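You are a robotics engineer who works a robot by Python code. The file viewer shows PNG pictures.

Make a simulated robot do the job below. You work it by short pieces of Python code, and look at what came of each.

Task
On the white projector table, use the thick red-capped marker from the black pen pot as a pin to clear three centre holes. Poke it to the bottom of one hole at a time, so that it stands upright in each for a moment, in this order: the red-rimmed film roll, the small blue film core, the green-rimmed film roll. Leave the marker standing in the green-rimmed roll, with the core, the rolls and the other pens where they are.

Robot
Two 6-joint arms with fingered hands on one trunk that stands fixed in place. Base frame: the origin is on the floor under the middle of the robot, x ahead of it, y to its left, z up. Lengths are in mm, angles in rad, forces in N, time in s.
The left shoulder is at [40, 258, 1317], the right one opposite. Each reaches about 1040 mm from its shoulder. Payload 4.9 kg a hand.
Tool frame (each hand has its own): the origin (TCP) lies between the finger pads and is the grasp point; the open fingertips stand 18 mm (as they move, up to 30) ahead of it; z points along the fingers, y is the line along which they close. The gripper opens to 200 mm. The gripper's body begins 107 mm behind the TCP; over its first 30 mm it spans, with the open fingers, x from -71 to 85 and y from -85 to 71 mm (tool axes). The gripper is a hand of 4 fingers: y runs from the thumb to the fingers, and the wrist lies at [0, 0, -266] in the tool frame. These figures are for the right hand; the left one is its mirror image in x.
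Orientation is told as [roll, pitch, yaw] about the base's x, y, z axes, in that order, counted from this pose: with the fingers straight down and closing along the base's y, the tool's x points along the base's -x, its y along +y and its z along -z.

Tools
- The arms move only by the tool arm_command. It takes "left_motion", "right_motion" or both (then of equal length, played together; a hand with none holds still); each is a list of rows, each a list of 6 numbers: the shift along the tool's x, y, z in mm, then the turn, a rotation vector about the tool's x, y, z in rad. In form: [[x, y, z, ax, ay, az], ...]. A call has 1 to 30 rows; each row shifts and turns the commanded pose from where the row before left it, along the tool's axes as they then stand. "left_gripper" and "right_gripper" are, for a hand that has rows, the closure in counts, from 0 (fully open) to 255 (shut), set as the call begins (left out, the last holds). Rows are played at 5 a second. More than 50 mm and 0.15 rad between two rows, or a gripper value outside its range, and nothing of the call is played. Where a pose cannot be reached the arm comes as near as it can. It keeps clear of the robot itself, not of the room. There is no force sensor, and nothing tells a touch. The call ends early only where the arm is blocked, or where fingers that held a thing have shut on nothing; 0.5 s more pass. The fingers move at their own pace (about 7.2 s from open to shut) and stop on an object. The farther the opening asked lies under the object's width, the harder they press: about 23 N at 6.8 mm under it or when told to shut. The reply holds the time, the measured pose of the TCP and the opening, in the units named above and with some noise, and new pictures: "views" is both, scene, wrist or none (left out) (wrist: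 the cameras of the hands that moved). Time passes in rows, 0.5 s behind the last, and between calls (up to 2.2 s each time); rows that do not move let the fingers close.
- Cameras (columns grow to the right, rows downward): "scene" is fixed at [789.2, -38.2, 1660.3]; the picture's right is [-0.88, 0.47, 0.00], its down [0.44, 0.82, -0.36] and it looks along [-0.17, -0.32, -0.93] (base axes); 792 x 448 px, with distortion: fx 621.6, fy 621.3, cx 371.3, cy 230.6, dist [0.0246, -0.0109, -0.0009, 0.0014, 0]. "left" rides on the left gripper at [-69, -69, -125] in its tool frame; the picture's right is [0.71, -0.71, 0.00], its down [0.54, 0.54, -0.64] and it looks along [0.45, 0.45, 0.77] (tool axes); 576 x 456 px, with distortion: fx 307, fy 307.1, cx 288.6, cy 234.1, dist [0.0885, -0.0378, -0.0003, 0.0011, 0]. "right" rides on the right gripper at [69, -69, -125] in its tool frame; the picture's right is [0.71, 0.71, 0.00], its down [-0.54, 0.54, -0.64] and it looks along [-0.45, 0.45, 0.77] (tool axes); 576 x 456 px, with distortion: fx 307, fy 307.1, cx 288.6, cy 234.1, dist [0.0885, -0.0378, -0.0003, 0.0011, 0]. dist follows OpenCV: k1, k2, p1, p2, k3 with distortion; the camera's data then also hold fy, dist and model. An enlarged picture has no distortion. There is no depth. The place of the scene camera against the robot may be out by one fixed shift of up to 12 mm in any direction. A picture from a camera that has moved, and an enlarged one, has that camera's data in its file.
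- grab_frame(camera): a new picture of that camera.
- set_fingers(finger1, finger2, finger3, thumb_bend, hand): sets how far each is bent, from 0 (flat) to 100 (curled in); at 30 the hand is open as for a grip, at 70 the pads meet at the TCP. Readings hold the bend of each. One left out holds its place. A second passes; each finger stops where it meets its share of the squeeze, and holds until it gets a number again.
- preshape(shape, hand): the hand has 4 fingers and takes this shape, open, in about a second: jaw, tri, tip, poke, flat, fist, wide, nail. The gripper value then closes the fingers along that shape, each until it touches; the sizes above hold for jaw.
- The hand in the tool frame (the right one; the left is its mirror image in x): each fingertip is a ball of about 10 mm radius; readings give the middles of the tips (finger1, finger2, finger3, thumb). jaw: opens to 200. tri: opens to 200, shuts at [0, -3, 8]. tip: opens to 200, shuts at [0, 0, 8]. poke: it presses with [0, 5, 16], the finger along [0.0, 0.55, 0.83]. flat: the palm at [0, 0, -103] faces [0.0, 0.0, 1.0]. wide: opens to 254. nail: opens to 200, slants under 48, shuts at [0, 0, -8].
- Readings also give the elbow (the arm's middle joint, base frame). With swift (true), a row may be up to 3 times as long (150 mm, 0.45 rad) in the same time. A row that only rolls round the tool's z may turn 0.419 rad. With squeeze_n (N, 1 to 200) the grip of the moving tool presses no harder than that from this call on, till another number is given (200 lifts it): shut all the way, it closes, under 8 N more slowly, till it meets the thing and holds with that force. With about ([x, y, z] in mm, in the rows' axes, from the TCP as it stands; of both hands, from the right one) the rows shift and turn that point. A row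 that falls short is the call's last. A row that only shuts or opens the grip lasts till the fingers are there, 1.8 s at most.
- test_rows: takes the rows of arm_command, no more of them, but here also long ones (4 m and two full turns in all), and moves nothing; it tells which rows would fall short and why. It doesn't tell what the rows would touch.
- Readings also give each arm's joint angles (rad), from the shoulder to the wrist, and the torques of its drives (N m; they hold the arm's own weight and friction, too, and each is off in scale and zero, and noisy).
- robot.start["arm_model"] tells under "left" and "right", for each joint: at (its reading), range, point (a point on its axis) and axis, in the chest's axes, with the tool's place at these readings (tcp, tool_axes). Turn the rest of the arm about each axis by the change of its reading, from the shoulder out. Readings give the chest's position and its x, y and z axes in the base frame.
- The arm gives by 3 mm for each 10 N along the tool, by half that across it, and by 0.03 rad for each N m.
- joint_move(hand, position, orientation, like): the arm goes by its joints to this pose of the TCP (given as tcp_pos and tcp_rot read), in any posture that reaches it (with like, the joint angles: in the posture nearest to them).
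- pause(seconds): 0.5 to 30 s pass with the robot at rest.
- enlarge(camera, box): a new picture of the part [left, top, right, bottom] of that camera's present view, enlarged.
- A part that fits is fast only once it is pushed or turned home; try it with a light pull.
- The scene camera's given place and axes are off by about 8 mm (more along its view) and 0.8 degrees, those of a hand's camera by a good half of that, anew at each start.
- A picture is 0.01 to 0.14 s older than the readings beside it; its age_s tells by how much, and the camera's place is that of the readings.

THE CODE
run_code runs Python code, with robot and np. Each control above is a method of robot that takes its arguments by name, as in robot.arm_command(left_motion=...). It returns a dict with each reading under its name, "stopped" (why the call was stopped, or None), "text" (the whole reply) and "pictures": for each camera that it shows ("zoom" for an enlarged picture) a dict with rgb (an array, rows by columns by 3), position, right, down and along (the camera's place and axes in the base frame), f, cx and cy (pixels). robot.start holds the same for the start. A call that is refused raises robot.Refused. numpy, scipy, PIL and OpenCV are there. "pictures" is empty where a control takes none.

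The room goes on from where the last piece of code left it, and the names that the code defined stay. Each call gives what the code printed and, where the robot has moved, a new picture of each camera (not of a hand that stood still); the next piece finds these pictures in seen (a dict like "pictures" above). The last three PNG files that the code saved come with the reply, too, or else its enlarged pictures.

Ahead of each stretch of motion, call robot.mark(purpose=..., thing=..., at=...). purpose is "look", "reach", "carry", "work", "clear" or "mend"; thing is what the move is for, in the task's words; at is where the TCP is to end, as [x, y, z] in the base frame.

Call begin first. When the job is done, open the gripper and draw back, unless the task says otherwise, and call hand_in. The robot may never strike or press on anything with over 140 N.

Request:
begin()

```text
The code runs in /workdir/runs/start0.
clock: 0.0
left_tcp_pos: [737.2, 29.6, 998.0]
left_tcp_rot: [0.003, 0.001, -0.429]
left_gripper_width: 199.7
left_shape: jaw
left_bend: [30.0, 30.0, 30.0, 30.0]
left_fingertips: [[-110.3, 0.7, 7.9], [0.0, 110.5, 8.6], [109.5, 0.8, 8.2], [0.1, -110.2, 8.0]]
left_joint angles: [1.054, -0.347, 0.0, 0.806, 0.735, -2.405, 2.306]
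left_joint torques: [35.89, -3.69, -1.49, 11.49, 0.03, 0.02, -0.14]
left_elbow: [359.8, 130.7, 1171.6]
right_tcp_pos: [486.7, -555.5, 1055.2]
right_tcp_rot: [0.001, 0.0, -0.429]
right_gripper_width: 199.9
right_shape: jaw
right_bend: [30.0, 30.0, 30.0, 30.0]
right_fingertips: [[109.4, 0.4, 8.3], [-0.4, 108.7, 8.5], [-109.1, -0.2, 8.4], [-0.3, -110.2, 8.5]]
right_joint angles: [-0.276, 1.972, 0.0, 1.784, -1.649, 1.443, 1.792]
right_joint torques: [13.36, 20.86, -0.57, -3.38, 0.17, -0.1, -0.53]
right_elbow: [111.1, -600.9, 1446.3]
chest position: [-0.0, -0.3, 1316.4]
chest axes: [[1.0, 0.0, 0.0], [0.0, 1.0, 0.0], [0.0, 0.0, 1.0]]
at 0 s; pictures: scene, right, left
```

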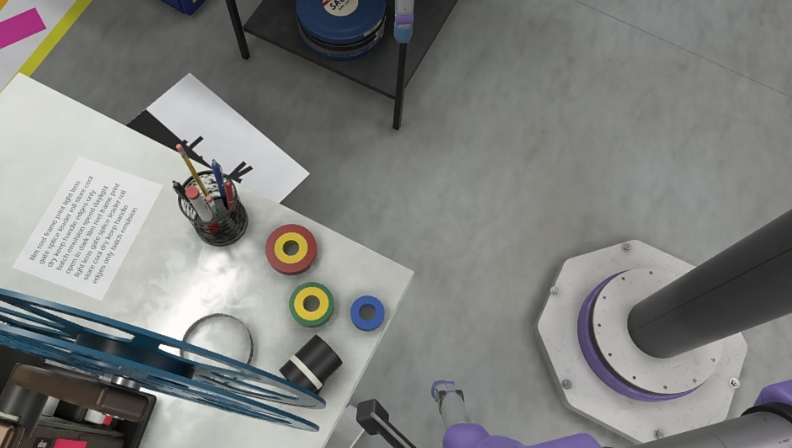

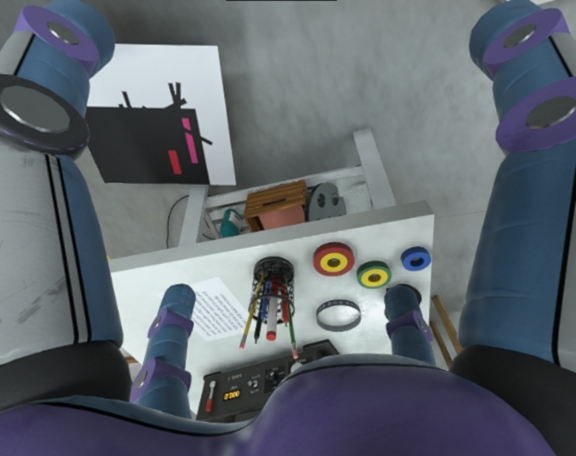

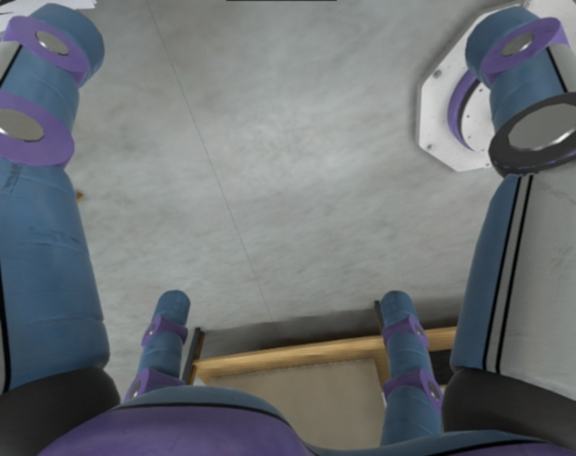

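```python
import cv2, json
from PIL import Image
S=robot.start
print(S.keys())
for k,p in S['pictures'].items():
    print(k,{a:(b if a!='rgb' else b.shape) for a,b in p.items()})
    Image.fromarray(p['rgb']).save(f'start_{k}.png')
print(json.dumps(S['arm_model'],default=str))
```

```text
dict_keys(['stopped', 'text', 'clock', 'left_tcp_pos', 'left_tcp_rot', 'left_gripper_width', 'left_shape', 'left_bend', 'left_fingertips', 'left_joint angles', 'left_joint torques', 'left_elbow', 'right_tcp_pos', 'right_tcp_rot', 'right_gripper_width', 'right_shape', 'right_bend', 'right_fingertips', 'right_joint angles', 'right_joint torques', 'right_elbow', 'chest position', 'chest axes', 'pictures', 'arm_model'])
scene {'position': array([ 789.2,  -38.2, 1660.3]), 'right': array([-0.8834,  0.4687,  0.    ]), 'down': array([ 0.4369,  0.8234, -0.3621]), 'along': array([-0.1697, -0.3199, -0.9321]), 'f': 621.6, 'cx': 371.3, 'cy': 230.6, 'fy': 621.3, 'dist': array([ 0.0246, -0.0109, -0.0009,  0.0014,  0.    ]), 'model': 'radial', 'age_s': 0.065, 'rgb': (448, 792, 3)}
right {'position': array([ 393.5, -587.7, 1180.1]), 'right': array([-3.500e-01,  9.367e-01, -3.000e-04]), 'down': array([0.7176, 0.2682, 0.6428]), 'along': array([ 0.6021,  0.2248, -0.7661]), 'f': 307.0, 'cx': 288.6, 'cy': 234.1, 'fy': 307.1, 'dist': array([ 0.0885, -0.0378, -0.0003,  0.0011,  0.    ]), 'model': 'radial', 'age_s': 0.025, 'rgb': (456, 576, 3)}
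left {'position': array([ 769.3,  -61.1, 1123.6]), 'right': array([-9.367e-01, -3.502e-01,  5.000e-04]), 'down': array([-0.2678,  0.7172,  0.6434]), 'along': array([-0.2256,  0.6025, -0.7656]), 'f': 307.0, 'cx': 288.6, 'cy': 234.1, 'fy': 307.1, 'dist': array([ 0.0885, -0.0378, -0.0003,  0.0011,  0.    ]), 'model': 'radial', 'age_s': 0.022, 'rgb': (456, 576, 3)}
{"left": {"at": [1.05366, -0.3468, 0.0, 0.80617, 0.73548, -2.40541, 2.30593], "range": [[-1.15192, 2.96706], [-0.40143, 2.56563], [0.0, 0.0], [0.03491, 2.51327], [-2.86234, 2.86234], [-2.86234, 2.86234], [-3.00197, 3.00197]], "point": [[40.0, 181.6, 0.0], [40.0, 258.1, 0.0], [131.5, 220.1, -52.1], [361.3, 131.3, -145.0], [486.8, 93.3, -136.9], [736.5, 29.7, -54.2], [736.5, 29.7, -109.2]], "axis": [[0.0, -1.0, 0.0], [0.4944, 0.0, 0.8692], [0.0, 0.0, 0.0], [-0.2954, -0.9405, 0.168], [-0.9227, 0.2353, -0.3054], [-0.7951, -0.3437, 0.4996], [-0.0002, -0.001, 1.0]], "slides": [false, false, false, false, false, false, false], "tcp": [736.5, 29.9, -319.9], "tool_axes": [[-0.9097, 0.4152, 0.0002], [0.4152, 0.9097, 0.001], [0.0002, 0.001, -1.0]]}, "right": {"at": [-0.27629, 1.97205, 0.0, 1.7832, -1.64881, 1.44286, 1.79298], "range": [[-1.15192, 2.96706], [-0.40143, 2.56563], [0.0, 0.0], [0.03491, 2.51327], [-2.86234, 2.86234], [-2.86234, 2.86234], [-3.00197, 3.00197]], "point": [[40.0, -181.7, 0.0], [40.0, -258.1, 0.0], [51.9, -361.2, 42.1], [111.3, -601.7, 131.3], [238.2, -606.4, 97.4], [486.6, -554.0, 3.8], [486.6, -553.9, -51.2]], "axis": [[0.0, -1.0, 0.0], [-0.9621, 0.0, 0.2728], [0.0, 0.0, 0.0], [0.2512, 0.3905, 0.8857], [0.918, 0.194, -0.3459], [0.1773, 0.8476, -0.5001], [0.0, 0.0001, -1.0]], "slides": [false, false, false, false, false, false, false], "tcp": [486.6, -553.9, -261.9], "tool_axes": [[-0.9097, 0.4153, 0.0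], [0.4153, 0.9097, 0.0001], [0.0, 0.0001, -1.0]]}}
at 0 s; pictures: start_scene.png, start_right.png, start_left.png
```

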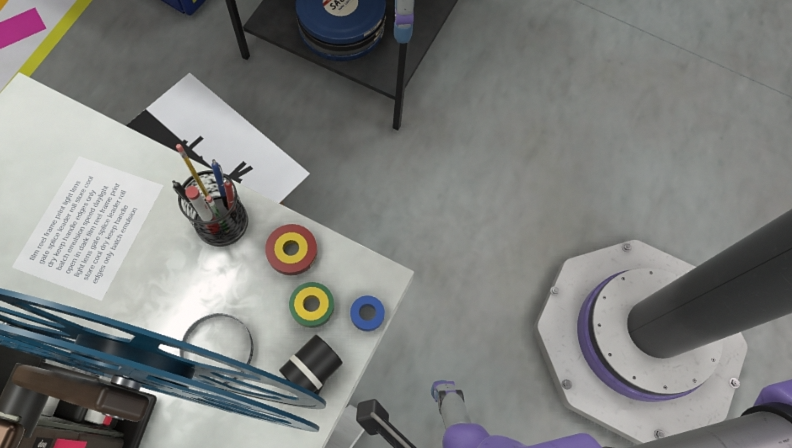

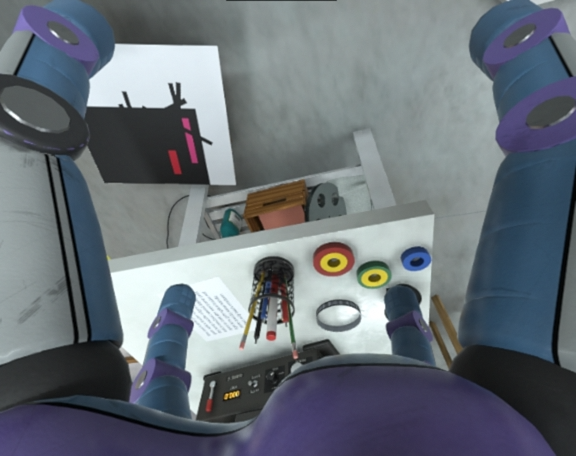

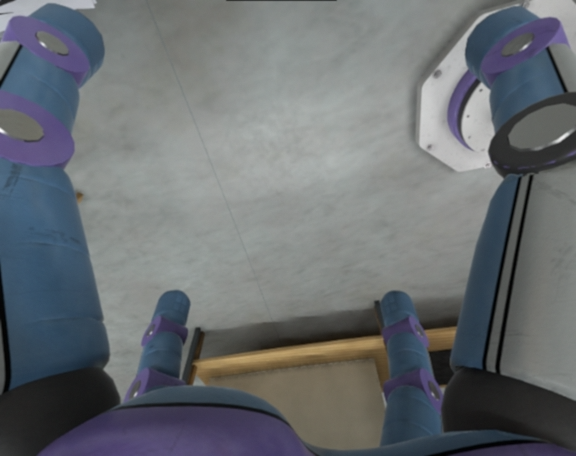

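```python
Z={}
def zoom(name,cam,box):
    r=robot.enlarge(camera=cam,box=box)
    p=r['pictures']['zoom']; Z[name]=p
    Image.fromarray(p['rgb']).save(name+'.png')
    print(name,{a:(b if a!='rgb' else b.shape) for a,b in p.items()})
    return p
zoom('s_pot','scene',[150,130,280,260])
zoom('s_rolls','scene',[255,210,405,350])
zoom('r_pot','right',[220,245,335,365]);
```

```text
s_pot {'position': array([ 789.2,  -38.2, 1660.3]), 'right': array([-0.8834,  0.4687,  0.    ]), 'down': array([ 0.4369,  0.8234, -0.3621]), 'along': array([-0.1697, -0.3199, -0.9321]), 'f': 2139.2, 'cx': 933.2, 'cy': 345.8, 'age_s': 0.065, 'rgb': (447, 792, 3)}
s_rolls {'position': array([ 789.2,  -38.2, 1660.3]), 'right': array([-0.8834,  0.4687,  0.    ]), 'down': array([ 0.4369,  0.8234, -0.3621]), 'along': array([-0.1697, -0.3199, -0.9321]), 'f': 1985.1, 'cx': 527.8, 'cy': 65.7, 'age_s': 0.065, 'rgb': (447, 792, 3)}
r_pot {'position': array([ 393.5, -587.7, 1180.1]), 'right': array([-3.500e-01,  9.367e-01, -3.000e-04]), 'down': array([0.7176, 0.2682, 0.6428]), 'along': array([ 0.6021,  0.2248, -0.7661]), 'f': 1180.1, 'cx': 330.5, 'cy': -41.9, 'age_s': 0.025, 'rgb': (454, 576, 3)}
at 0 s; pictures: s_pot.png, s_rolls.png, r_pot.png
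```

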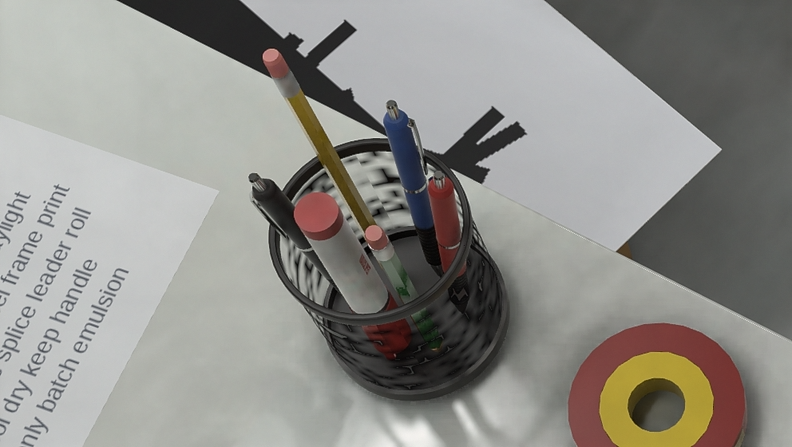

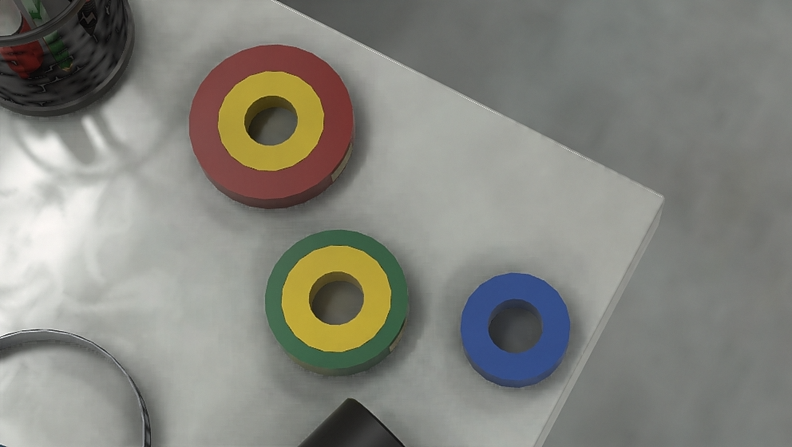

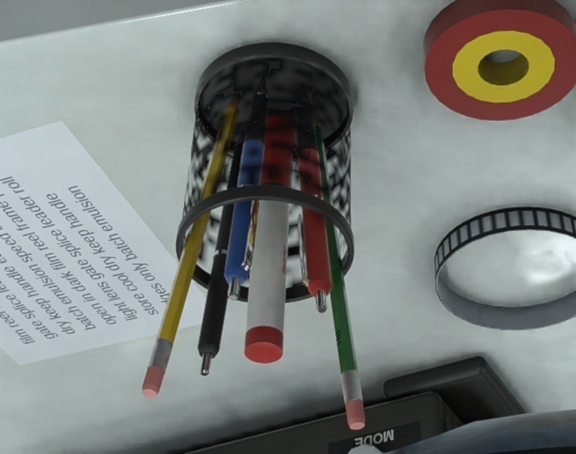

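```python
zoom('s_pot2','scene',[160,140,260,215])
zoom('r_pot2','right',[228,285,318,361])
zoom('r_rolls','right',[305,220,440,310]);
```

```text
s_pot2 {'position': array([ 789.2,  -38.2, 1660.3]), 'right': array([-0.8834,  0.4687,  0.    ]), 'down': array([ 0.4369,  0.8234, -0.3621]), 'along': array([-0.1697, -0.3199, -0.9321]), 'f': 3707.6, 'cx': 1357.0, 'cy': 539.7, 'age_s': 0.065, 'rgb': (447, 792, 3)}
r_pot2 {'position': array([ 393.5, -587.7, 1180.1]), 'right': array([-3.500e-01,  9.367e-01, -3.000e-04]), 'down': array([0.7176, 0.2682, 0.6428]), 'along': array([ 0.6021,  0.2248, -0.7661]), 'f': 1870.6, 'cx': 382.4, 'cy': -308.5, 'age_s': 0.025, 'rgb': (454, 576, 3)}
r_rolls {'position': array([ 393.5, -587.7, 1180.1]), 'right': array([-3.500e-01,  9.367e-01, -3.000e-04]), 'down': array([0.7176, 0.2682, 0.6428]), 'along': array([ 0.6021,  0.2248, -0.7661]), 'f': 1338.6, 'cx': -71.0, 'cy': 93.4, 'age_s': 0.025, 'rgb': (454, 576, 3)}
at 0 s; pictures: s_pot2.png, r_pot2.png, r_rolls.png
```

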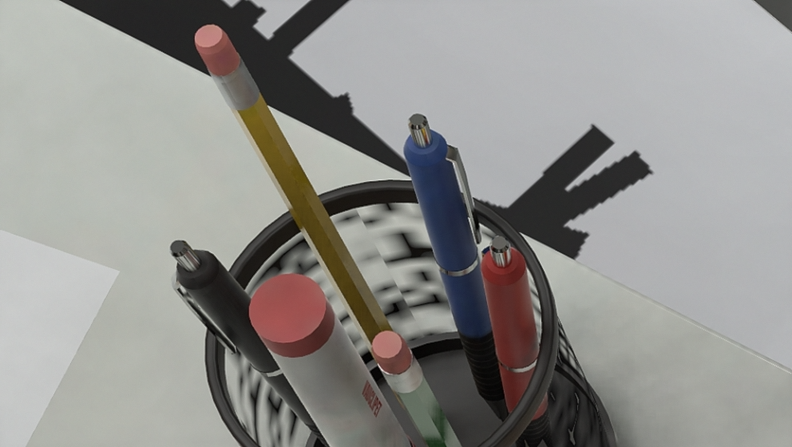

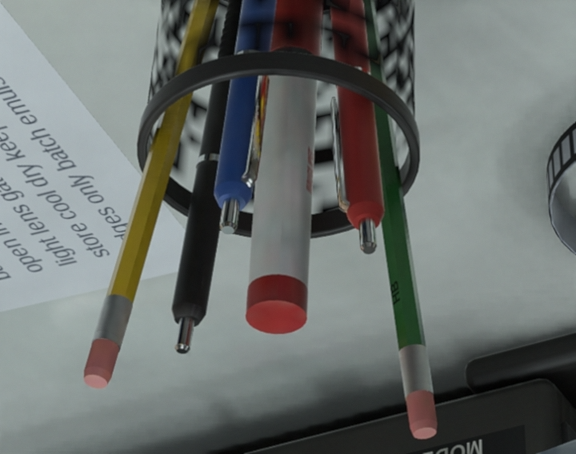

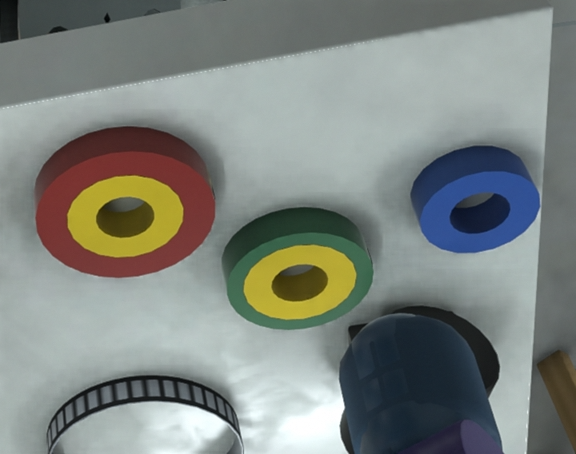

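```python
zoom('s_proj','scene',[0,230,420,448])
zoom('r_proj','right',[170,260,450,456])
zoom('s_pot3','scene',[165,175,265,250]);
```

```text
s_proj {'position': array([ 789.2,  -38.2, 1660.3]), 'right': array([-0.8834,  0.4687,  0.    ]), 'down': array([ 0.4369,  0.8234, -0.3621]), 'along': array([-0.1697, -0.3199, -0.9321]), 'f': 1177.4, 'cx': 699.8, 'cy': 18.4, 'age_s': 0.065, 'rgb': (447, 792, 3)}
r_proj {'position': array([ 393.5, -587.7, 1180.1]), 'right': array([-3.500e-01,  9.367e-01, -3.000e-04]), 'down': array([0.7176, 0.2682, 0.6428]), 'along': array([ 0.6021,  0.2248, -0.7661]), 'f': 642.9, 'cx': 245.4, 'cy': -17.5, 'age_s': 0.025, 'rgb': (454, 576, 3)}
s_pot3 {'position': array([ 789.2,  -38.2, 1660.3]), 'right': array([-0.8834,  0.4687,  0.    ]), 'down': array([ 0.4369,  0.8234, -0.3621]), 'along': array([-0.1697, -0.3199, -0.9321]), 'f': 3707.6, 'cx': 1327.5, 'cy': 331.2, 'age_s': 0.065, 'rgb': (447, 792, 3)}
at 0 s; pictures: s_proj.png, r_proj.png, s_pot3.png
```

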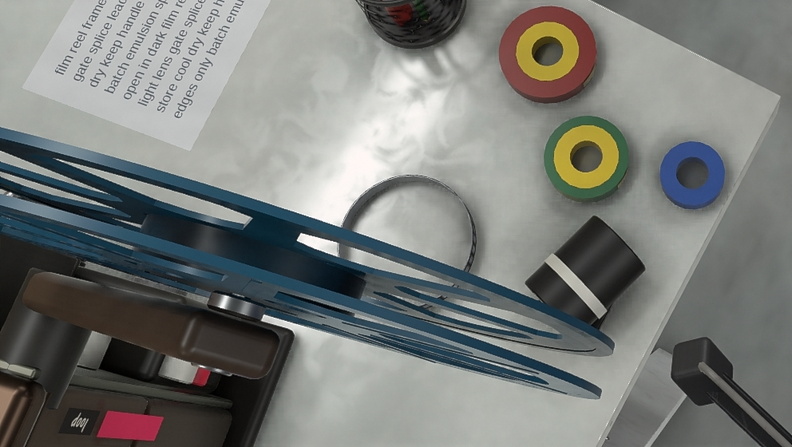

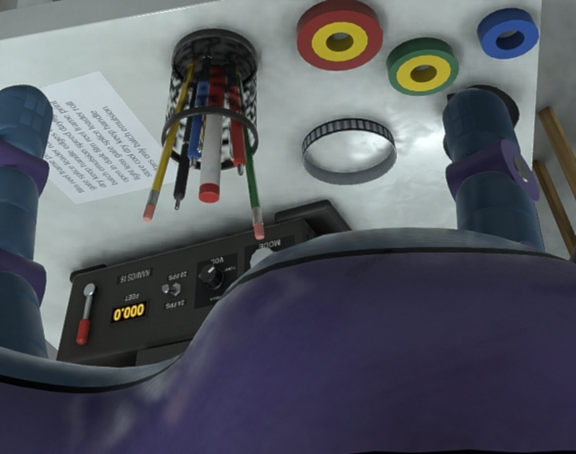

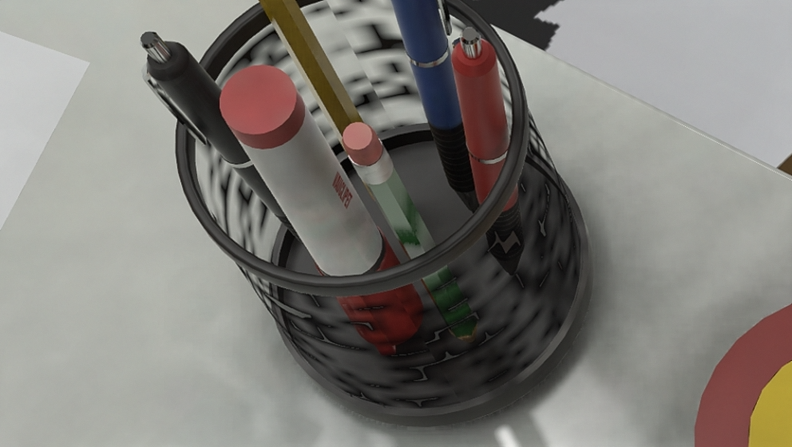

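```python
def ray(p,uv):
    u,v=uv
    if 'dist' in p and p.get('dist') is not None:
        K=np.array([[p['f'],0,p['cx']],[0,p.get('fy',p['f']),p['cy']],[0,0,1]])
        x,y=cv2.undistortPoints(np.array([[[u,v]]],float),K,np.array(p['dist'],float))[0,0]
    else:
        x=(u-p['cx'])/p['f']; y=(v-p['cy'])/p.get('fy',p['f'])
    d=np.array(p['right'])*x+np.array(p['down'])*y+np.array(p['along'])
    return np.array(p['position'],float),d/np.linalg.norm(d)
def tri(*rs):
    A=np.zeros((3,3));b=np.zeros(3)
    for o,d in rs:
        M=np.eye(3)-np.outer(d,d);A+=M;b+=M@o
    P=np.linalg.solve(A,b)
    return P,[ (np.eye(3)-np.outer(d,d))@(P-o) for o,d in rs]
def proj(p,P):
    P=np.atleast_2d(P)-np.array(p['position'])
    c=np.stack([P@p['right'],P@p['down'],P@p['along']],1)
    K=np.array([[p['f'],0,p['cx']],[0,p.get('fy',p['f']),p['cy']],[0,0,1]])
    return cv2.projectPoints(c,np.zeros(3),np.zeros(3),K,np.array(p.get('dist',np.zeros(5)),float))[0][:,0]
def onz(p,uv,z):
    o,d=ray(p,uv); return o+d*(z-o[2])/d[2]
np.set_printoptions(precision=3,suppress=True,linewidth=150)
F={'marker':(('s_pot2',(288,307)),('r_pot2',(276,317))),
'yel':(('s_pot2',(209,37)),('r_pot2',(96,381))),
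'grn':(('s_pot2',(388,344)),('r_pot2',(424,433))),
'blk':(('s_pot2',(180,246)),('r_pot2',(183,350))),
'blu':(('s_pot2',(418,120)),('r_pot2',(228,230))),
'red':(('s_pot2',(500,242)),('r_pot2',(368,249))),
'Rroll':(('s_rolls',(271,121)),('r_rolls',(125,217))),
'Groll':(('s_rolls',(336,298)),('r_rolls',(300,283))),
'Bcore':(('s_rolls',(515,326)),('r_rolls',(480,213))),
'corner':(('s_rolls',(664,197)),('r_rolls',(552,8)))}
for k,v in F.items():
    P,e=tri(*[ray(Z[n],uv) for n,uv in v]); print(k,P.round(1),e[0].round(1))
```

```text
marker [ 835.1 -457.5  900.8] [-2.   3.  -1.8]
yel [ 823.9 -506.9  935.8] [-1.8  3.1 -2.1]
grn [ 817.7 -420.8  935.6] [-1.7  2.3 -1.3]
blk [ 850.5 -479.   906.9] [-2.   3.2 -2.1]
blu [ 791.2 -484.1  907. ] [-1.8  2.7 -1.6]
red [ 786.9 -447.7  906.5] [-1.8  2.4 -1.3]
Rroll [ 746.5 -370.1  779.1] [-2.3  2.2 -0.7]
Groll [ 756.8 -279.1  779. ] [-2.4  2.1 -0.5]
Bcore [ 691.2 -230.1  778.9] [-2.   1.5 -0.1]
corner [ 598.5 -256.1  762.8] [-1.6  1.1  0.1]
at 0 s; pictures: none, as the robot has not moved
```

```python
def show(name,p,box=None,s=2,gamma=1.0):
    im=p['rgb'] if isinstance(p,dict) else p
    if box is not None: im=im[box[1]:box[3],box[0]:box[2]]
    im=(255*(im/255.)**gamma).astype(np.uint8)
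    im=cv2.resize(im,None,fx=s,fy=s,interpolation=cv2.INTER_CUBIC)
    Image.fromarray(im).save(name+'.png')
def zoom(name,cam,box):
    r=robot.enlarge(camera=cam,box=box)
    p=r['pictures']['zoom']; p['r']={k:v for k,v in r.items() if k!='pictures'}; Z[name]=p
    return p
p=zoom('r_pot3','right',[228,248,318,324]); print(p['r'].keys())
show('a',p,(130,30,450,380),3,0.55)
show('b',Z['s_pot3'],(230,100,620,440),3,0.55)
p=zoom('r_fing','right',[110,275,230,420]); show('c',p,None,1.5,0.8)
```

```text
dict_keys(['stopped', 'text', '6.03 times; it has an f, cx and cy of its own'])
at 0 s; pictures: a.png, b.png, c.png
```

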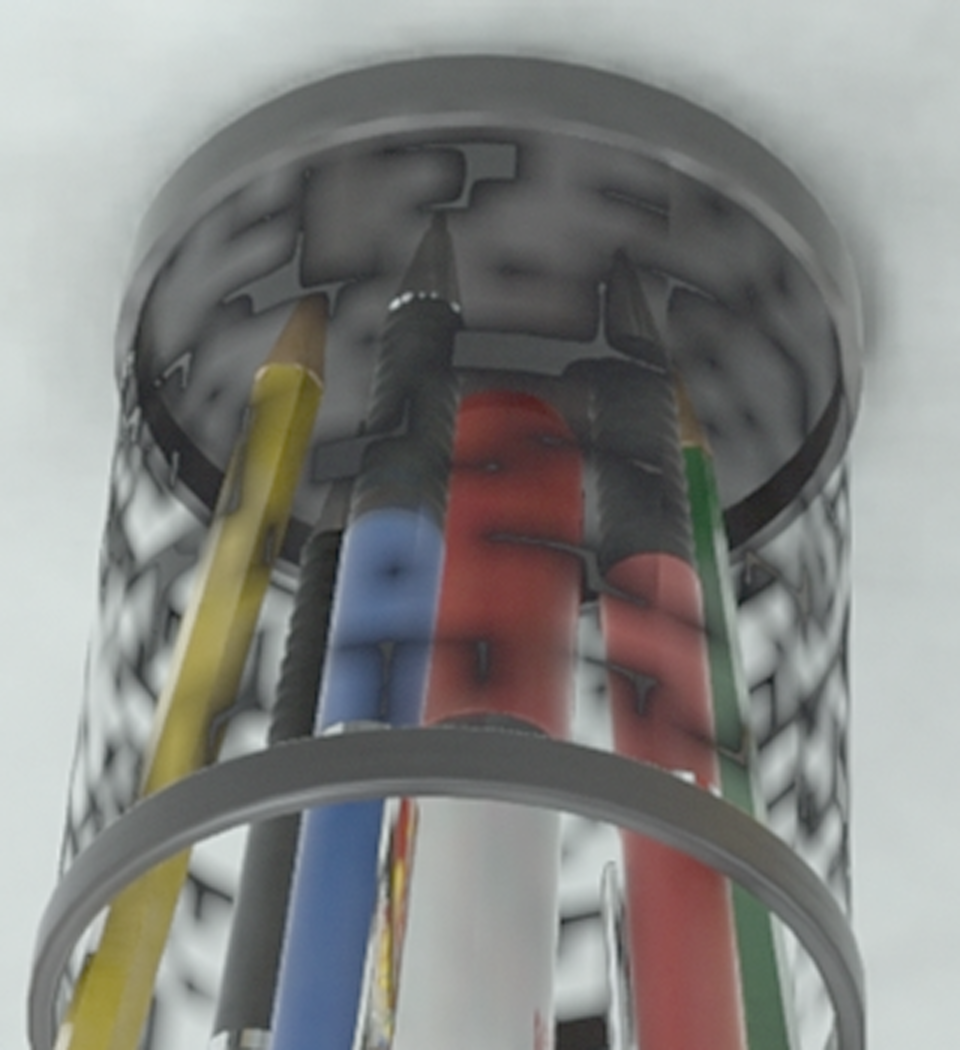

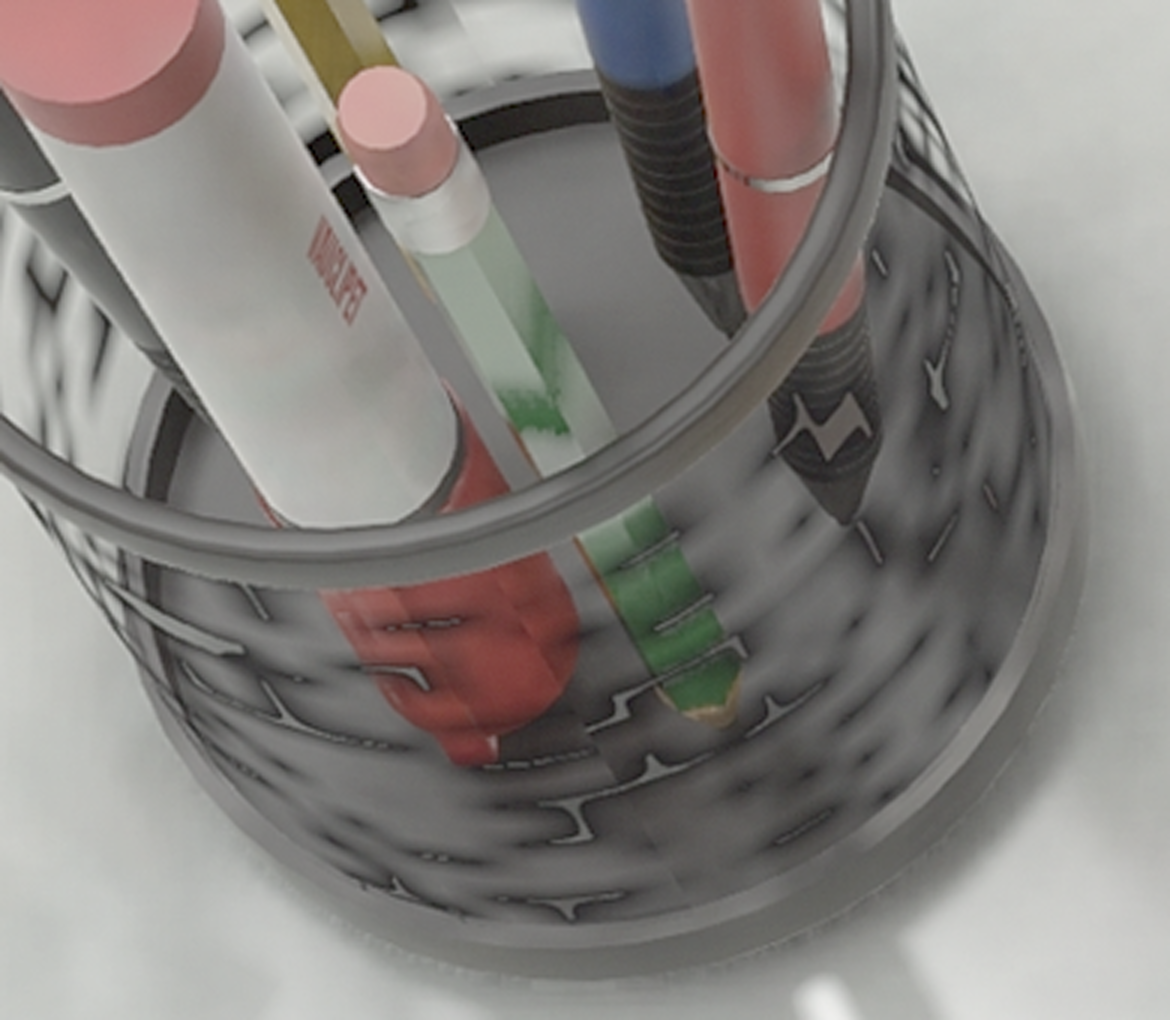

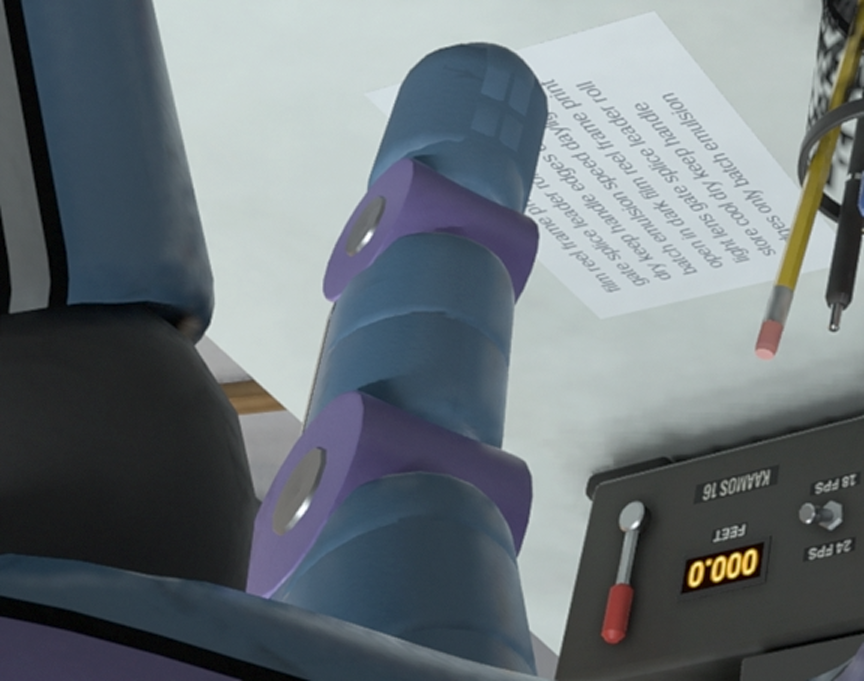

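```python
A=lambda u,v:(130+u/3,30+v/3); B=lambda u,v:(230+u/3,100+v/3)
P,e=tri(ray(Z['r_pot3'],A(510,440)),ray(Z['s_pot3'],B(482,642))); print('marker bottom',P,e[0])
P,e=tri(ray(Z['r_pot3'],A(622,248)),ray(Z['s_pot3'],B(848,523))); print('red tip',P,e[0])
off=np.array([-2,2.5,-1.3])  # scene -> mid
for n,uv in dict(blue=A(440,208),red=A(622,248),yel=A(322,275),grn=A(668,345),blk=A(350,440),mark=A(510,440)).items():
    print(n,onz(Z['r_pot3'],uv,766)-off)
def circ(P):
    P=np.array(P);M=np.c_[2*P[:,:2],np.ones(len(P))];s=np.linalg.lstsq(M,(P[:,:2]**2).sum(1),rcond=None)[0]
    r=np.sqrt(s[2]+s[0]**2+s[1]**2);return s[:2],r,np.std(np.linalg.norm(P[:,:2]-s[:2],axis=1))
for z in (850,860,870):
    print(z,circ([onz(Z['r_pot2'],uv,z) for uv in [(143,140),(280,68),(415,150),(290,232),(180,200),(380,95)]]),
      circ([onz(Z['s_pot'],uv,z) for uv in [(271,232),(372,141),(470,225),(372,317),(300,295),(440,168)]]))
sc=S['pictures']['scene']; rc=S['pictures']['right']
for z in (1000,1100,1200,1300):
    print('reel',onz(sc,(325,403),z),onz(sc,(135,352),z),onz(sc,(0,290),z))
print('proj',onz(rc,(203,376),763),onz(rc,(328,339),763),onz(sc,(157,395),763))
print('lens',onz(sc,(311,366),790))
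```

```text
marker bottom [ 835.265 -456.571  769.667] [ 3.111 -3.908  2.029]
red tip [ 803.618 -453.929  767.541] [ 2.652 -3.196  1.553]
blue [ 803.988 -473.376  767.3  ]
red [ 802.953 -453.238  767.3  ]
yel [ 818.147 -482.007  767.3  ]
grn [ 815.427 -443.493  767.3  ]
blk [ 842.083 -471.168  767.3  ]
mark [ 835.896 -454.627  767.3  ]
850 (array([ 827.252, -457.338]), np.float64(39.22630090369807), np.float64(0.47924325452669264)) (array([ 823.808, -472.154]), np.float64(40.18305780518943), np.float64(0.9382308180302672))
860 (array([ 814.112, -461.287]), np.float64(38.03798521439661), np.float64(0.4647251310935907)) (array([ 823.381, -466.799]), np.float64(39.68715433973374), np.float64(0.926652009958883))
870 (array([ 800.972, -465.236]), np.float64(36.84966952509452), np.float64(0.45020700766048033)) (array([ 822.954, -461.443]), np.float64(39.19125087429211), np.float64(0.9150732018873571))
reel [ 800.222 -119.142 1000.   ] [ 954.257 -260.199 1000.   ] [1060.481 -393.395 1000.   ]
reel [ 798.552 -106.884 1100.   ] [ 929.259 -226.578 1100.   ] [1019.396 -339.602 1100.   ]
reel [ 796.883  -94.626 1200.   ] [ 904.262 -192.957 1200.   ] [ 978.312 -285.809 1200.   ]
reel [ 795.214  -82.367 1300.   ] [ 879.265 -159.336 1300.   ] [ 937.227 -232.016 1300.   ]
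proj [1291.413 -508.588  763.   ] [1001.537 -257.768  763.   ] [1007.123 -268.484  763.   ]
lens [ 798.821 -198.329  790.   ]
at 0 s; pictures: none, as the robot has not moved
```

```python
from scipy.spatial.transform import Rotation as Rot
R0=np.diag([-1.,1,-1])
def Rof(rpy): return Rot.from_euler('xyz',rpy).as_matrix()@R0
def rpyof(R): return Rot.from_matrix(R@R0).as_euler('xyz')
def tips(r,h='right'): return np.array(r[h+'_tcp_pos'])+np.array(r[h+'_fingertips'])@Rof(r[h+'_tcp_rot']).T
print(Rof(S['right_tcp_rot']))
print(tips(S),proj(sc,tips(S)));print(tips(S,'left'),proj(sc,tips(S,'left')))
def draw(p,pts,rad=None,col=(255,255,0),im=None):
    im=p['rgb'].copy() if im is None else im
    for P in np.atleast_2d(pts):
        uv=proj(p,P)[0]
        if np.abs(uv).max()>5000: continue
        cv2.drawMarker(im,tuple(int(round(x)) for x in uv),col,cv2.MARKER_CROSS,7,1)
        if rad:
            d=P-p['position'];d/=np.linalg.norm(d);a=np.cross(d,[1,0,0.]);a/=np.linalg.norm(a);b=np.cross(d,a)
            t=np.linspace(0,2*np.pi,40)[:,None]
            cv2.polylines(im,[np.round(proj(p,P+rad*(a*np.cos(t)+b*np.sin(t)))).astype(np.int32)],True,col,1)
    return im
p=zoom('s_rf','scene',[350,0,460,74]); show('a',draw(p,tips(S),10),None,1)
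p=zoom('s_lf','scene',[345,370,480,448]); show('b',draw(p,tips(S,'left'),10),None,1)
show('c',draw(rc,tips(S),10),None,2)
```

```text
[[-0.909  0.416  0.   ]
 [ 0.416  0.909  0.001]
 [-0.     0.001 -1.   ]]
[[ 387.383 -509.622 1046.9  ]
 [ 532.282 -456.809 1046.809]
 [ 585.834 -601.056 1046.8  ]
 [ 441.137 -655.831 1046.59 ]] [[ 477.468  -39.551]
 [ 396.979   35.29 ]
 [ 304.632  -31.567]
 [ 385.137 -100.563]]
[[837.799 -15.619 989.992]
 [783.167 130.113 989.732]
 [637.958  75.901 989.912]
 [691.273 -70.547 989.67 ]] [[338.362 519.688]
 [463.939 644.982]
 [562.12  505.967]
 [439.509 396.085]]
at 0 s; pictures: a.png, b.png, c.png
```

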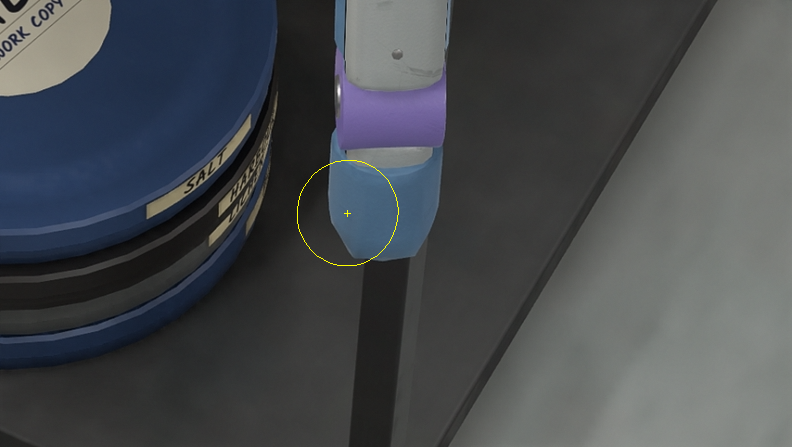

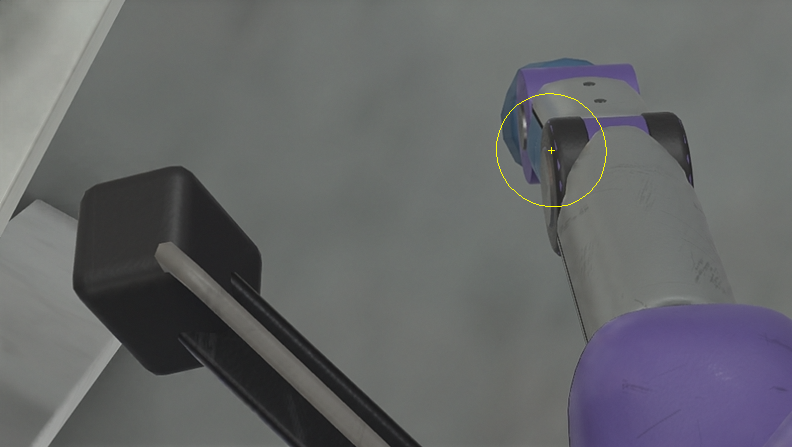

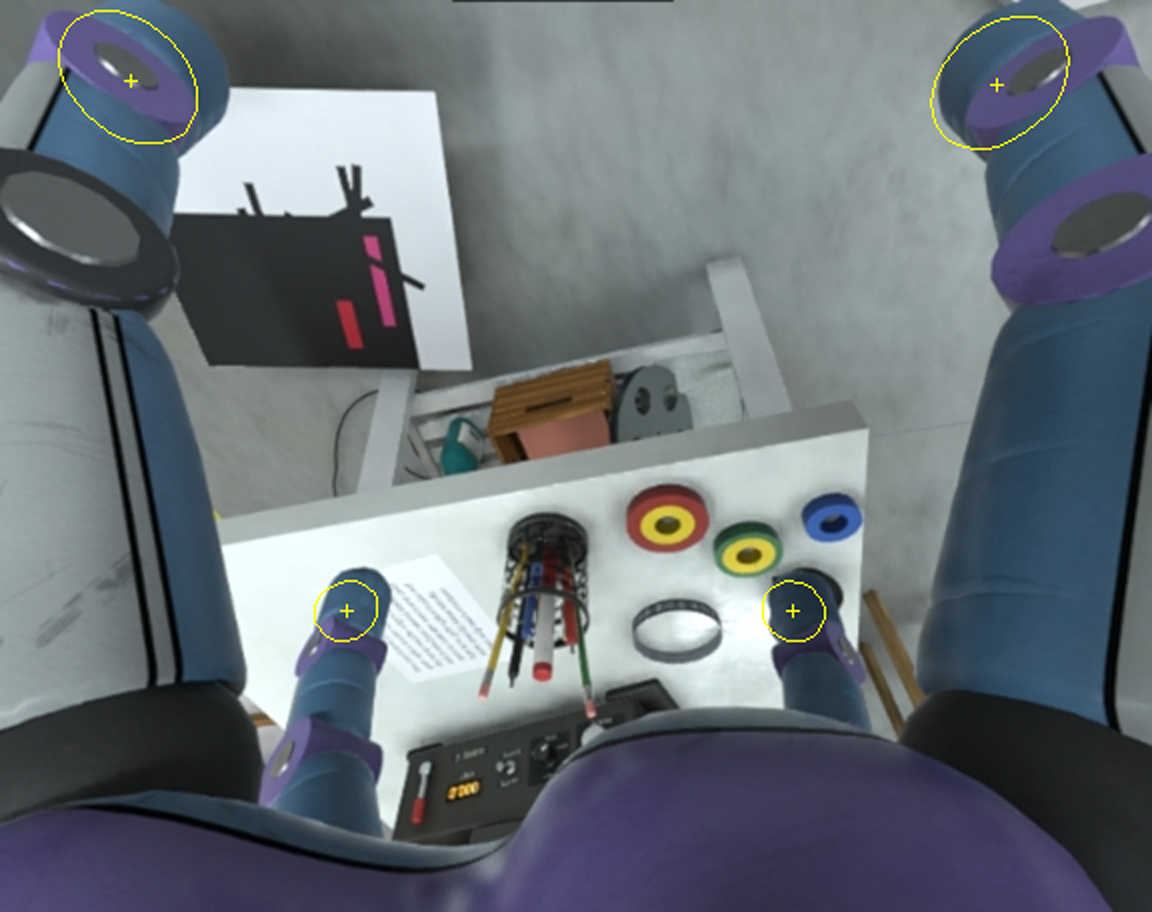

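```python
from scipy.spatial.transform import Slerp
def Rlean(phi,th):
    phi,th=np.radians([phi,th]); h=np.array([np.cos(phi),np.sin(phi),0]); up=np.array([0,0,1.])
    z=-(h*np.sin(th)+up*np.cos(th)); x=h*np.cos(th)-up*np.sin(th)
    return np.c_[x,np.cross(z,x),z]
cmd={'p':np.array(S['right_tcp_pos'],float),'R':Rof([0,0,-0.4285])}
def rows_for(poses,p=None,R=None):
    p=cmd['p'] if p is None else p; R=cmd['R'] if R is None else R
    out=[]
    for q,Q in poses:
        out.append([float(x) for x in np.r_[R.T@(q-p),Rot.from_matrix(R.T@Q).as_rotvec()]]); p,R=q,Q
    return out
for phi,th in [(135,0),(135,20),(135,25),(135,30),(125,30),(130,30),(120,35)]:
    Q=Rlean(phi,th)
    r=robot.test_rows(right_motion=rows_for([(np.array([835,-457,1000.]),Q),(np.array([840,-460,880.]),Q),(np.array([835,-457,1070.]),Q),(np.array([746,-370,880.]),Q),(np.array([691,-230,920.]),Q),(np.array([691,-230,880.]),Q),(np.array([757,-279,880.]),Q)]))
    print(phi,th,r['text'])
```

```text
135 0 right hand would fall short: row 1, 2, 3, 4, 5, 6, 7 (row 1: joint 2 at its end (1 is at the shoulder); short by 229.0 mm and 0.209 rad; another posture of the arm reaches the last pose)
right fingertips at the last pose, as now bent (base frame): [[680.0, -200.0, 872.0], [834.0, -200.0, 872.0], [834.0, -354.0, 872.0], [679.0, -355.0, 872.0]]
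135 20 right hand would fall short: row 1, 2, 3, 4, 5, 6, 7 (row 1: joint 2 at its end (1 is at the shoulder); short by 219.0 mm and 0.297 rad; another posture of the arm reaches the last pose)
right fingertips at the last pose, as now bent (base frame): [[686.0, -207.0, 835.0], [836.0, -202.0, 872.0], [831.0, -352.0, 909.0], [681.0, -357.0, 872.0]]
135 25 right hand would fall short: row 1, 2, 3, 4, 5, 6, 7 (row 1: joint 2 at its end (1 is at the shoulder); short by 217.0 mm and 0.332 rad; another posture of the arm reaches the last pose)
right fingertips at the last pose, as now bent (base frame): [[689.0, -210.0, 826.0], [836.0, -203.0, 872.0], [829.0, -350.0, 919.0], [681.0, -358.0, 872.0]]
135 30 right hand would fall short: row 1, 2, 3, 4, 5, 6, 7 (row 1: joint 2 at its end (1 is at the shoulder); short by 215.0 mm and 0.367 rad; another posture of the arm reaches the last pose)
right fingertips at the last pose, as now bent (base frame): [[693.0, -213.0, 818.0], [837.0, -203.0, 873.0], [826.0, -347.0, 927.0], [682.0, -358.0, 873.0]]
125 30 right hand would fall short: row 1, 2, 3, 4, 5, 6, 7 (row 1: joint 2 at its end (1 is at the shoulder); short by 222.0 mm and 0.436 rad; another posture of the arm reaches the last pose)
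right fingertips at the last pose, as now bent (base frame): [[705.0, -203.0, 818.0], [848.0, -218.0, 873.0], [813.0, -358.0, 927.0], [669.0, -344.0, 873.0]]
130 30 right hand would fall short: row 1, 2, 3, 4, 5, 6, 7 (row 1: joint 2 at its end (1 is at the shoulder); short by 219.0 mm and 0.419 rad; another posture of the arm reaches the last pose)
right fingertips at the last pose, as now bent (base frame): [[699.0, -208.0, 818.0], [843.0, -210.0, 873.0], [820.0, -353.0, 927.0], [675.0, -351.0, 873.0]]
120 35 right hand would fall short: row 1, 2, 3, 4, 5, 6, 7 (row 1: joint 2 at its end (1 is at the shoulder); short by 226.0 mm and 0.541 rad; another posture of the arm reaches the last pose)
right fingertips at the last pose, as now bent (base frame): [[714.0, -204.0, 811.0], [854.0, -227.0, 873.0], [804.0, -359.0, 936.0], [664.0, -336.0, 873.0]]
at 0 s; pictures: scene
```

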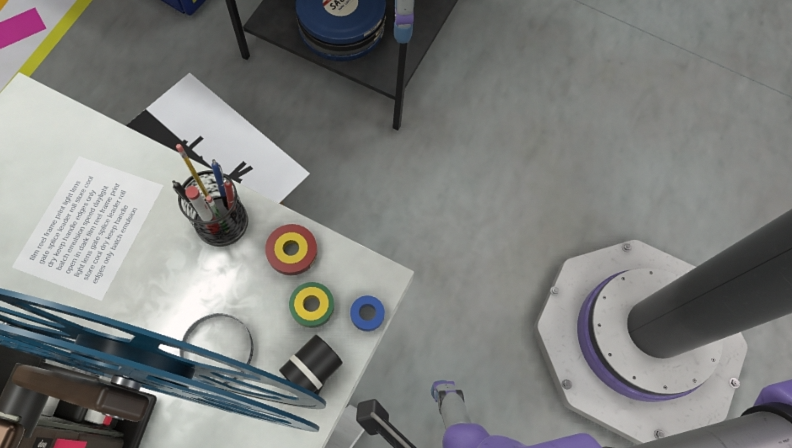

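```python
from scipy.optimize import least_squares
CH=np.array([0,0,1317.])
def fk(q,h='right',full=False):
    M=S['arm_model'][h]; R=np.eye(3); t=np.zeros(3); pts=[]
    for i in range(7):
        a=np.array(M['axis'][i]); P=np.array(M['point'][i]); pts.append(R@P+t+CH)
        if not a.any(): continue
        Ri=Rot.from_rotvec(a/np.linalg.norm(a)*(q[i]-M['at'][i])).as_matrix()
        t=t+R@(P-Ri@P); R=R@Ri
    p=R@np.array(M['tcp'])+t+CH; Q=R@Rot.from_matrix(np.array(M['tool_axes']).T).as_matrix()
    return (p,Q,np.array(pts)) if full else (p,Q)
idx=[0,1,3,4,5,6]
def ik(p,Q,q0,h='right'):
    rg=np.array(S['arm_model'][h]['range'])[idx]
    def f(x):
        q=np.zeros(7);q[idx]=x;a,Bq=fk(q,h);return np.r_[a-p,300*Rot.from_matrix(Q.T@Bq).as_rotvec()]
    s=least_squares(f,np.clip(np.array(q0)[idx],rg[:,0]+1e-4,rg[:,1]-1e-4),bounds=(rg[:,0],rg[:,1]),max_nfev=60)
    q=np.zeros(7);q[idx]=s.x;return q,np.linalg.norm(s.fun)
def allik(p,Q,h='right',n=30):
    rg=np.array(S['arm_model'][h]['range']);out=[];rs=np.random.RandomState(0)
    for i in range(n):
        q,e=ik(p,Q,rs.uniform(rg[:,0],rg[:,1]),h)
        if e<.5 and all(np.abs(q-o).max()>.05 for o in out): out.append(q)
    return out
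q0=np.array(S['right_joint angles']); print(q0,fk(q0)[0])
for P,phi,th in [([835,-457,1000],135,30),([835,-457,885],135,30),([691,-230,885],135,30),([835,-457,885],135,0)]:
    print(P,phi,th)
    for q in allik(np.array(P,float),Rlean(phi,th)): print('  ',q,fk(q,full=True)[2][3])
```

```text
[-0.276  1.972  0.     1.784 -1.649  1.443  1.792] [ 486.493 -553.588 1055.108]
[835, -457, 1000] 135 30
   [0.945 0.168 0.    0.961 2.359 1.805 1.647] [ 357.449 -320.489 1128.007]
   [ 0.945  0.168  0.     0.961  0.346 -1.804 -0.366] [ 357.43  -320.491 1127.976]
[835, -457, 885] 135 30
   [0.878 0.156 0.    0.79  2.47  1.505 1.843] [ 344.702 -315.998 1106.789]
   [ 0.878  0.156  0.     0.789  0.204 -1.504 -0.423] [ 344.677 -316.002 1106.753]
[691, -230, 885] 135 30
   [ 0.415 -0.29   0.     1.517  1.886  1.887  1.704] [ 214.22  -151.468 1002.896]
   [ 0.415 -0.29   0.     1.517 -0.047 -1.887 -0.23 ] [ 214.199 -151.486 1002.878]
[835, -457, 885] 135 0
at 0 s; pictures: none, as the robot has not moved
```

```python
def jpath(qa,qb,n=11):
    for s in np.linspace(0,1,n):
        p,Q,pts=fk(qa+(qb-qa)*s,full=True); print('  %.1f'%s,p.round(0),'z',Q[:,2].round(2),'wrist',pts[5].round(0),'elbow',pts[3].round(0))
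print('start sols'); 
for q in allik(cmd['p'],cmd['R']): print(q)
for P in ([800,-450,1050],):
    for q in allik(np.array(P,float),Rlean(135,30)):
        print(P,q); jpath(q0,q)
    for q in allik(np.array(P,float),Rlean(135,30)@np.diag([-1.,-1,1])):
        print('flip',P,q); jpath(q0,q)
```

```text
start sols
[-0.275  1.97   0.     1.78  -1.651  1.446  1.789]
[ 0.292  1.173  0.     1.78   2.239 -2.519  0.064]
[-0.275  1.969  0.     1.78   2.321 -1.446 -0.521]
[800, -450, 1050] [0.889 0.179 0.    1.196 2.245 2.057 1.484]
  0.0 [ 486. -554. 1055.] z [-0.  0. -1.] wrist [ 487. -554. 1321.] elbow [ 111. -602. 1448.]
  0.1 [ 494. -457. 1097.] z [ 0.06  0.52 -0.85] wrist [ 478. -594. 1323.] elbow [  85. -622. 1393.]
  0.2 [ 512. -389. 1200.] z [ 0.15  0.89 -0.43] wrist [ 472. -626. 1314.] elbow [  73. -631. 1331.]
  0.3 [ 517. -387. 1336.] z [0.16 0.98 0.15] wrist [ 474. -646. 1295.] elbow [  76. -628. 1269.]
  0.4 [ 501. -459. 1454.] z [0.05 0.73 0.68] wrist [ 486. -652. 1272.] elbow [  94. -613. 1209.]
  0.5 [ 476. -584. 1504.] z [-0.13  0.22  0.97] wrist [ 510. -643. 1247.] elbow [ 125. -587. 1158.]
  0.6 [ 470. -714. 1465.] z [-0.28 -0.36  0.89] wrist [ 543. -618. 1228.] elbow [ 166. -550. 1118.]
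  0.7 [ 508. -794. 1350.] z [-0.29 -0.82  0.5 ] wrist [ 585. -576. 1218.] elbow [ 213. -503. 1092.]
  0.8 [ 594. -780. 1206.] z [-0.13 -0.99 -0.06] wrist [ 629. -517. 1222.] elbow [ 261. -449. 1083.]
  0.9 [ 706. -659. 1091.] z [ 0.13 -0.81 -0.57] wrist [ 672. -443. 1243.] elbow [ 307. -389. 1090.]
  1.0 [ 800. -450. 1050.] z [ 0.35 -0.35 -0.87] wrist [ 706. -356. 1280.] elbow [ 346. -325. 1111.]
[800, -450, 1050] [ 0.889  0.179  0.     1.196  0.489 -2.057 -0.272]
  0.0 [ 486. -554. 1055.] z [-0.  0. -1.] wrist [ 487. -554. 1321.] elbow [ 111. -602. 1448.]
  0.1 [ 584. -527. 1089.] z [ 0.4   0.25 -0.88] wrist [ 478. -594. 1323.] elbow [  85. -622. 1393.]
  0.2 [ 670. -530. 1165.] z [ 0.75  0.36 -0.56] wrist [ 472. -626. 1314.] elbow [  73. -631. 1331.]
  0.3 [ 726. -573. 1253.] z [ 0.95  0.27 -0.16] wrist [ 474. -646. 1295.] elbow [  76. -628. 1269.]
  0.4 [ 748. -649. 1316.] z [0.99 0.01 0.17] wrist [ 486. -652. 1272.] elbow [  94. -613. 1209.]
  0.5 [ 749. -730. 1325.] z [ 0.9  -0.33  0.29] wrist [ 510. -643. 1247.] elbow [ 125. -587. 1158.]
  0.6 [ 746. -783. 1277.] z [ 0.76 -0.62  0.18] wrist [ 543. -618. 1228.] elbow [ 166. -550. 1118.]
  0.7 [ 754. -779. 1194.] z [ 0.64 -0.76 -0.09] wrist [ 585. -576. 1218.] elbow [ 213. -503. 1092.]
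  0.8 [ 773. -711. 1112.] z [ 0.54 -0.73 -0.42] wrist [ 629. -517. 1222.] elbow [ 261. -449. 1083.]
  0.9 [ 793. -592. 1059.] z [ 0.45 -0.56 -0.69] wrist [ 672. -443. 1243.] elbow [ 307. -389. 1090.]
  1.0 [ 800. -450. 1050.] z [ 0.35 -0.35 -0.87] wrist [ 706. -356. 1280.] elbow [ 346. -325. 1111.]
flip [800, -450, 1050] [ 0.889  0.179  0.     1.197  0.489 -2.057  2.869]
  0.0 [ 486. -554. 1055.] z [-0.  0. -1.] wrist [ 487. -554. 1321.] elbow [ 111. -602. 1448.]
  0.1 [ 584. -527. 1089.] z [ 0.4   0.25 -0.88] wrist [ 478. -594. 1323.] elbow [  85. -622. 1393.]
  0.2 [ 670. -530. 1165.] z [ 0.75  0.36 -0.56] wrist [ 472. -626. 1314.] elbow [  73. -631. 1331.]
  0.3 [ 726. -573. 1253.] z [ 0.95  0.27 -0.16] wrist [ 474. -646. 1295.] elbow [  76. -628. 1269.]
  0.4 [ 748. -649. 1316.] z [0.99 0.01 0.17] wrist [ 486. -652. 1272.] elbow [  94. -613. 1209.]
  0.5 [ 749. -730. 1325.] z [ 0.9  -0.33  0.29] wrist [ 510. -643. 1247.] elbow [ 125. -587. 1158.]
  0.6 [ 746. -783. 1277.] z [ 0.76 -0.62  0.18] wrist [ 543. -618. 1228.] elbow [ 166. -550. 1118.]
  0.7 [ 754. -779. 1194.] z [ 0.64 -0.76 -0.09] wrist [ 585. -576. 1218.] elbow [ 213. -503. 1092.]
  0.8 [ 773. -711. 1112.] z [ 0.54 -0.73 -0.42] wrist [ 629. -517. 1222.] elbow [ 261. -449. 1083.]
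  0.9 [ 793. -592. 1059.] z [ 0.45 -0.56 -0.69] wrist [ 672. -443. 1243.] elbow [ 307. -389. 1090.]
  1.0 [ 800. -450. 1050.] z [ 0.35 -0.35 -0.87] wrist [ 706. -356. 1280.] elbow [ 346. -325. 1111.]
flip [800, -450, 1050] [ 0.889  0.179  0.     1.197  2.245  2.057 -1.658]
  0.0 [ 486. -554. 1055.] z [-0.  0. -1.] wrist [ 487. -554. 1321.] elbow [ 111. -602. 1448.]
  0.1 [ 494. -457. 1097.] z [ 0.06  0.52 -0.85] wrist [ 478. -594. 1323.] elbow [  85. -622. 1393.]
  0.2 [ 512. -389. 1200.] z [ 0.15  0.89 -0.43] wrist [ 472. -626. 1314.] elbow [  73. -631. 1331.]
  0.3 [ 517. -387. 1336.] z [0.16 0.98 0.15] wrist [ 474. -646. 1295.] elbow [  76. -628. 1269.]
  0.4 [ 501. -459. 1454.] z [0.05 0.73 0.68] wrist [ 486. -652. 1272.] elbow [  94. -613. 1209.]
  0.5 [ 476. -584. 1504.] z [-0.13  0.22  0.97] wrist [ 510. -643. 1247.] elbow [ 125. -587. 1158.]
  0.6 [ 470. -714. 1465.] z [-0.28 -0.36  0.89] wrist [ 543. -618. 1228.] elbow [ 166. -550. 1118.]
  0.7 [ 508. -794. 1350.] z [-0.29 -0.82  0.5 ] wrist [ 584. -576. 1218.] elbow [ 213. -503. 1092.]
  0.8 [ 594. -780. 1206.] z [-0.13 -0.99 -0.06] wrist [ 629. -517. 1222.] elbow [ 261. -449. 1083.]
  0.9 [ 706. -659. 1091.] z [ 0.13 -0.81 -0.57] wrist [ 672. -443. 1243.] elbow [ 307. -389. 1090.]
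  1.0 [ 800. -450. 1050.] z [ 0.35 -0.35 -0.87] wrist [ 706. -356. 1280.] elbow [ 346. -325. 1111.]
at 0 s; pictures: none, as the robot has not moved
```

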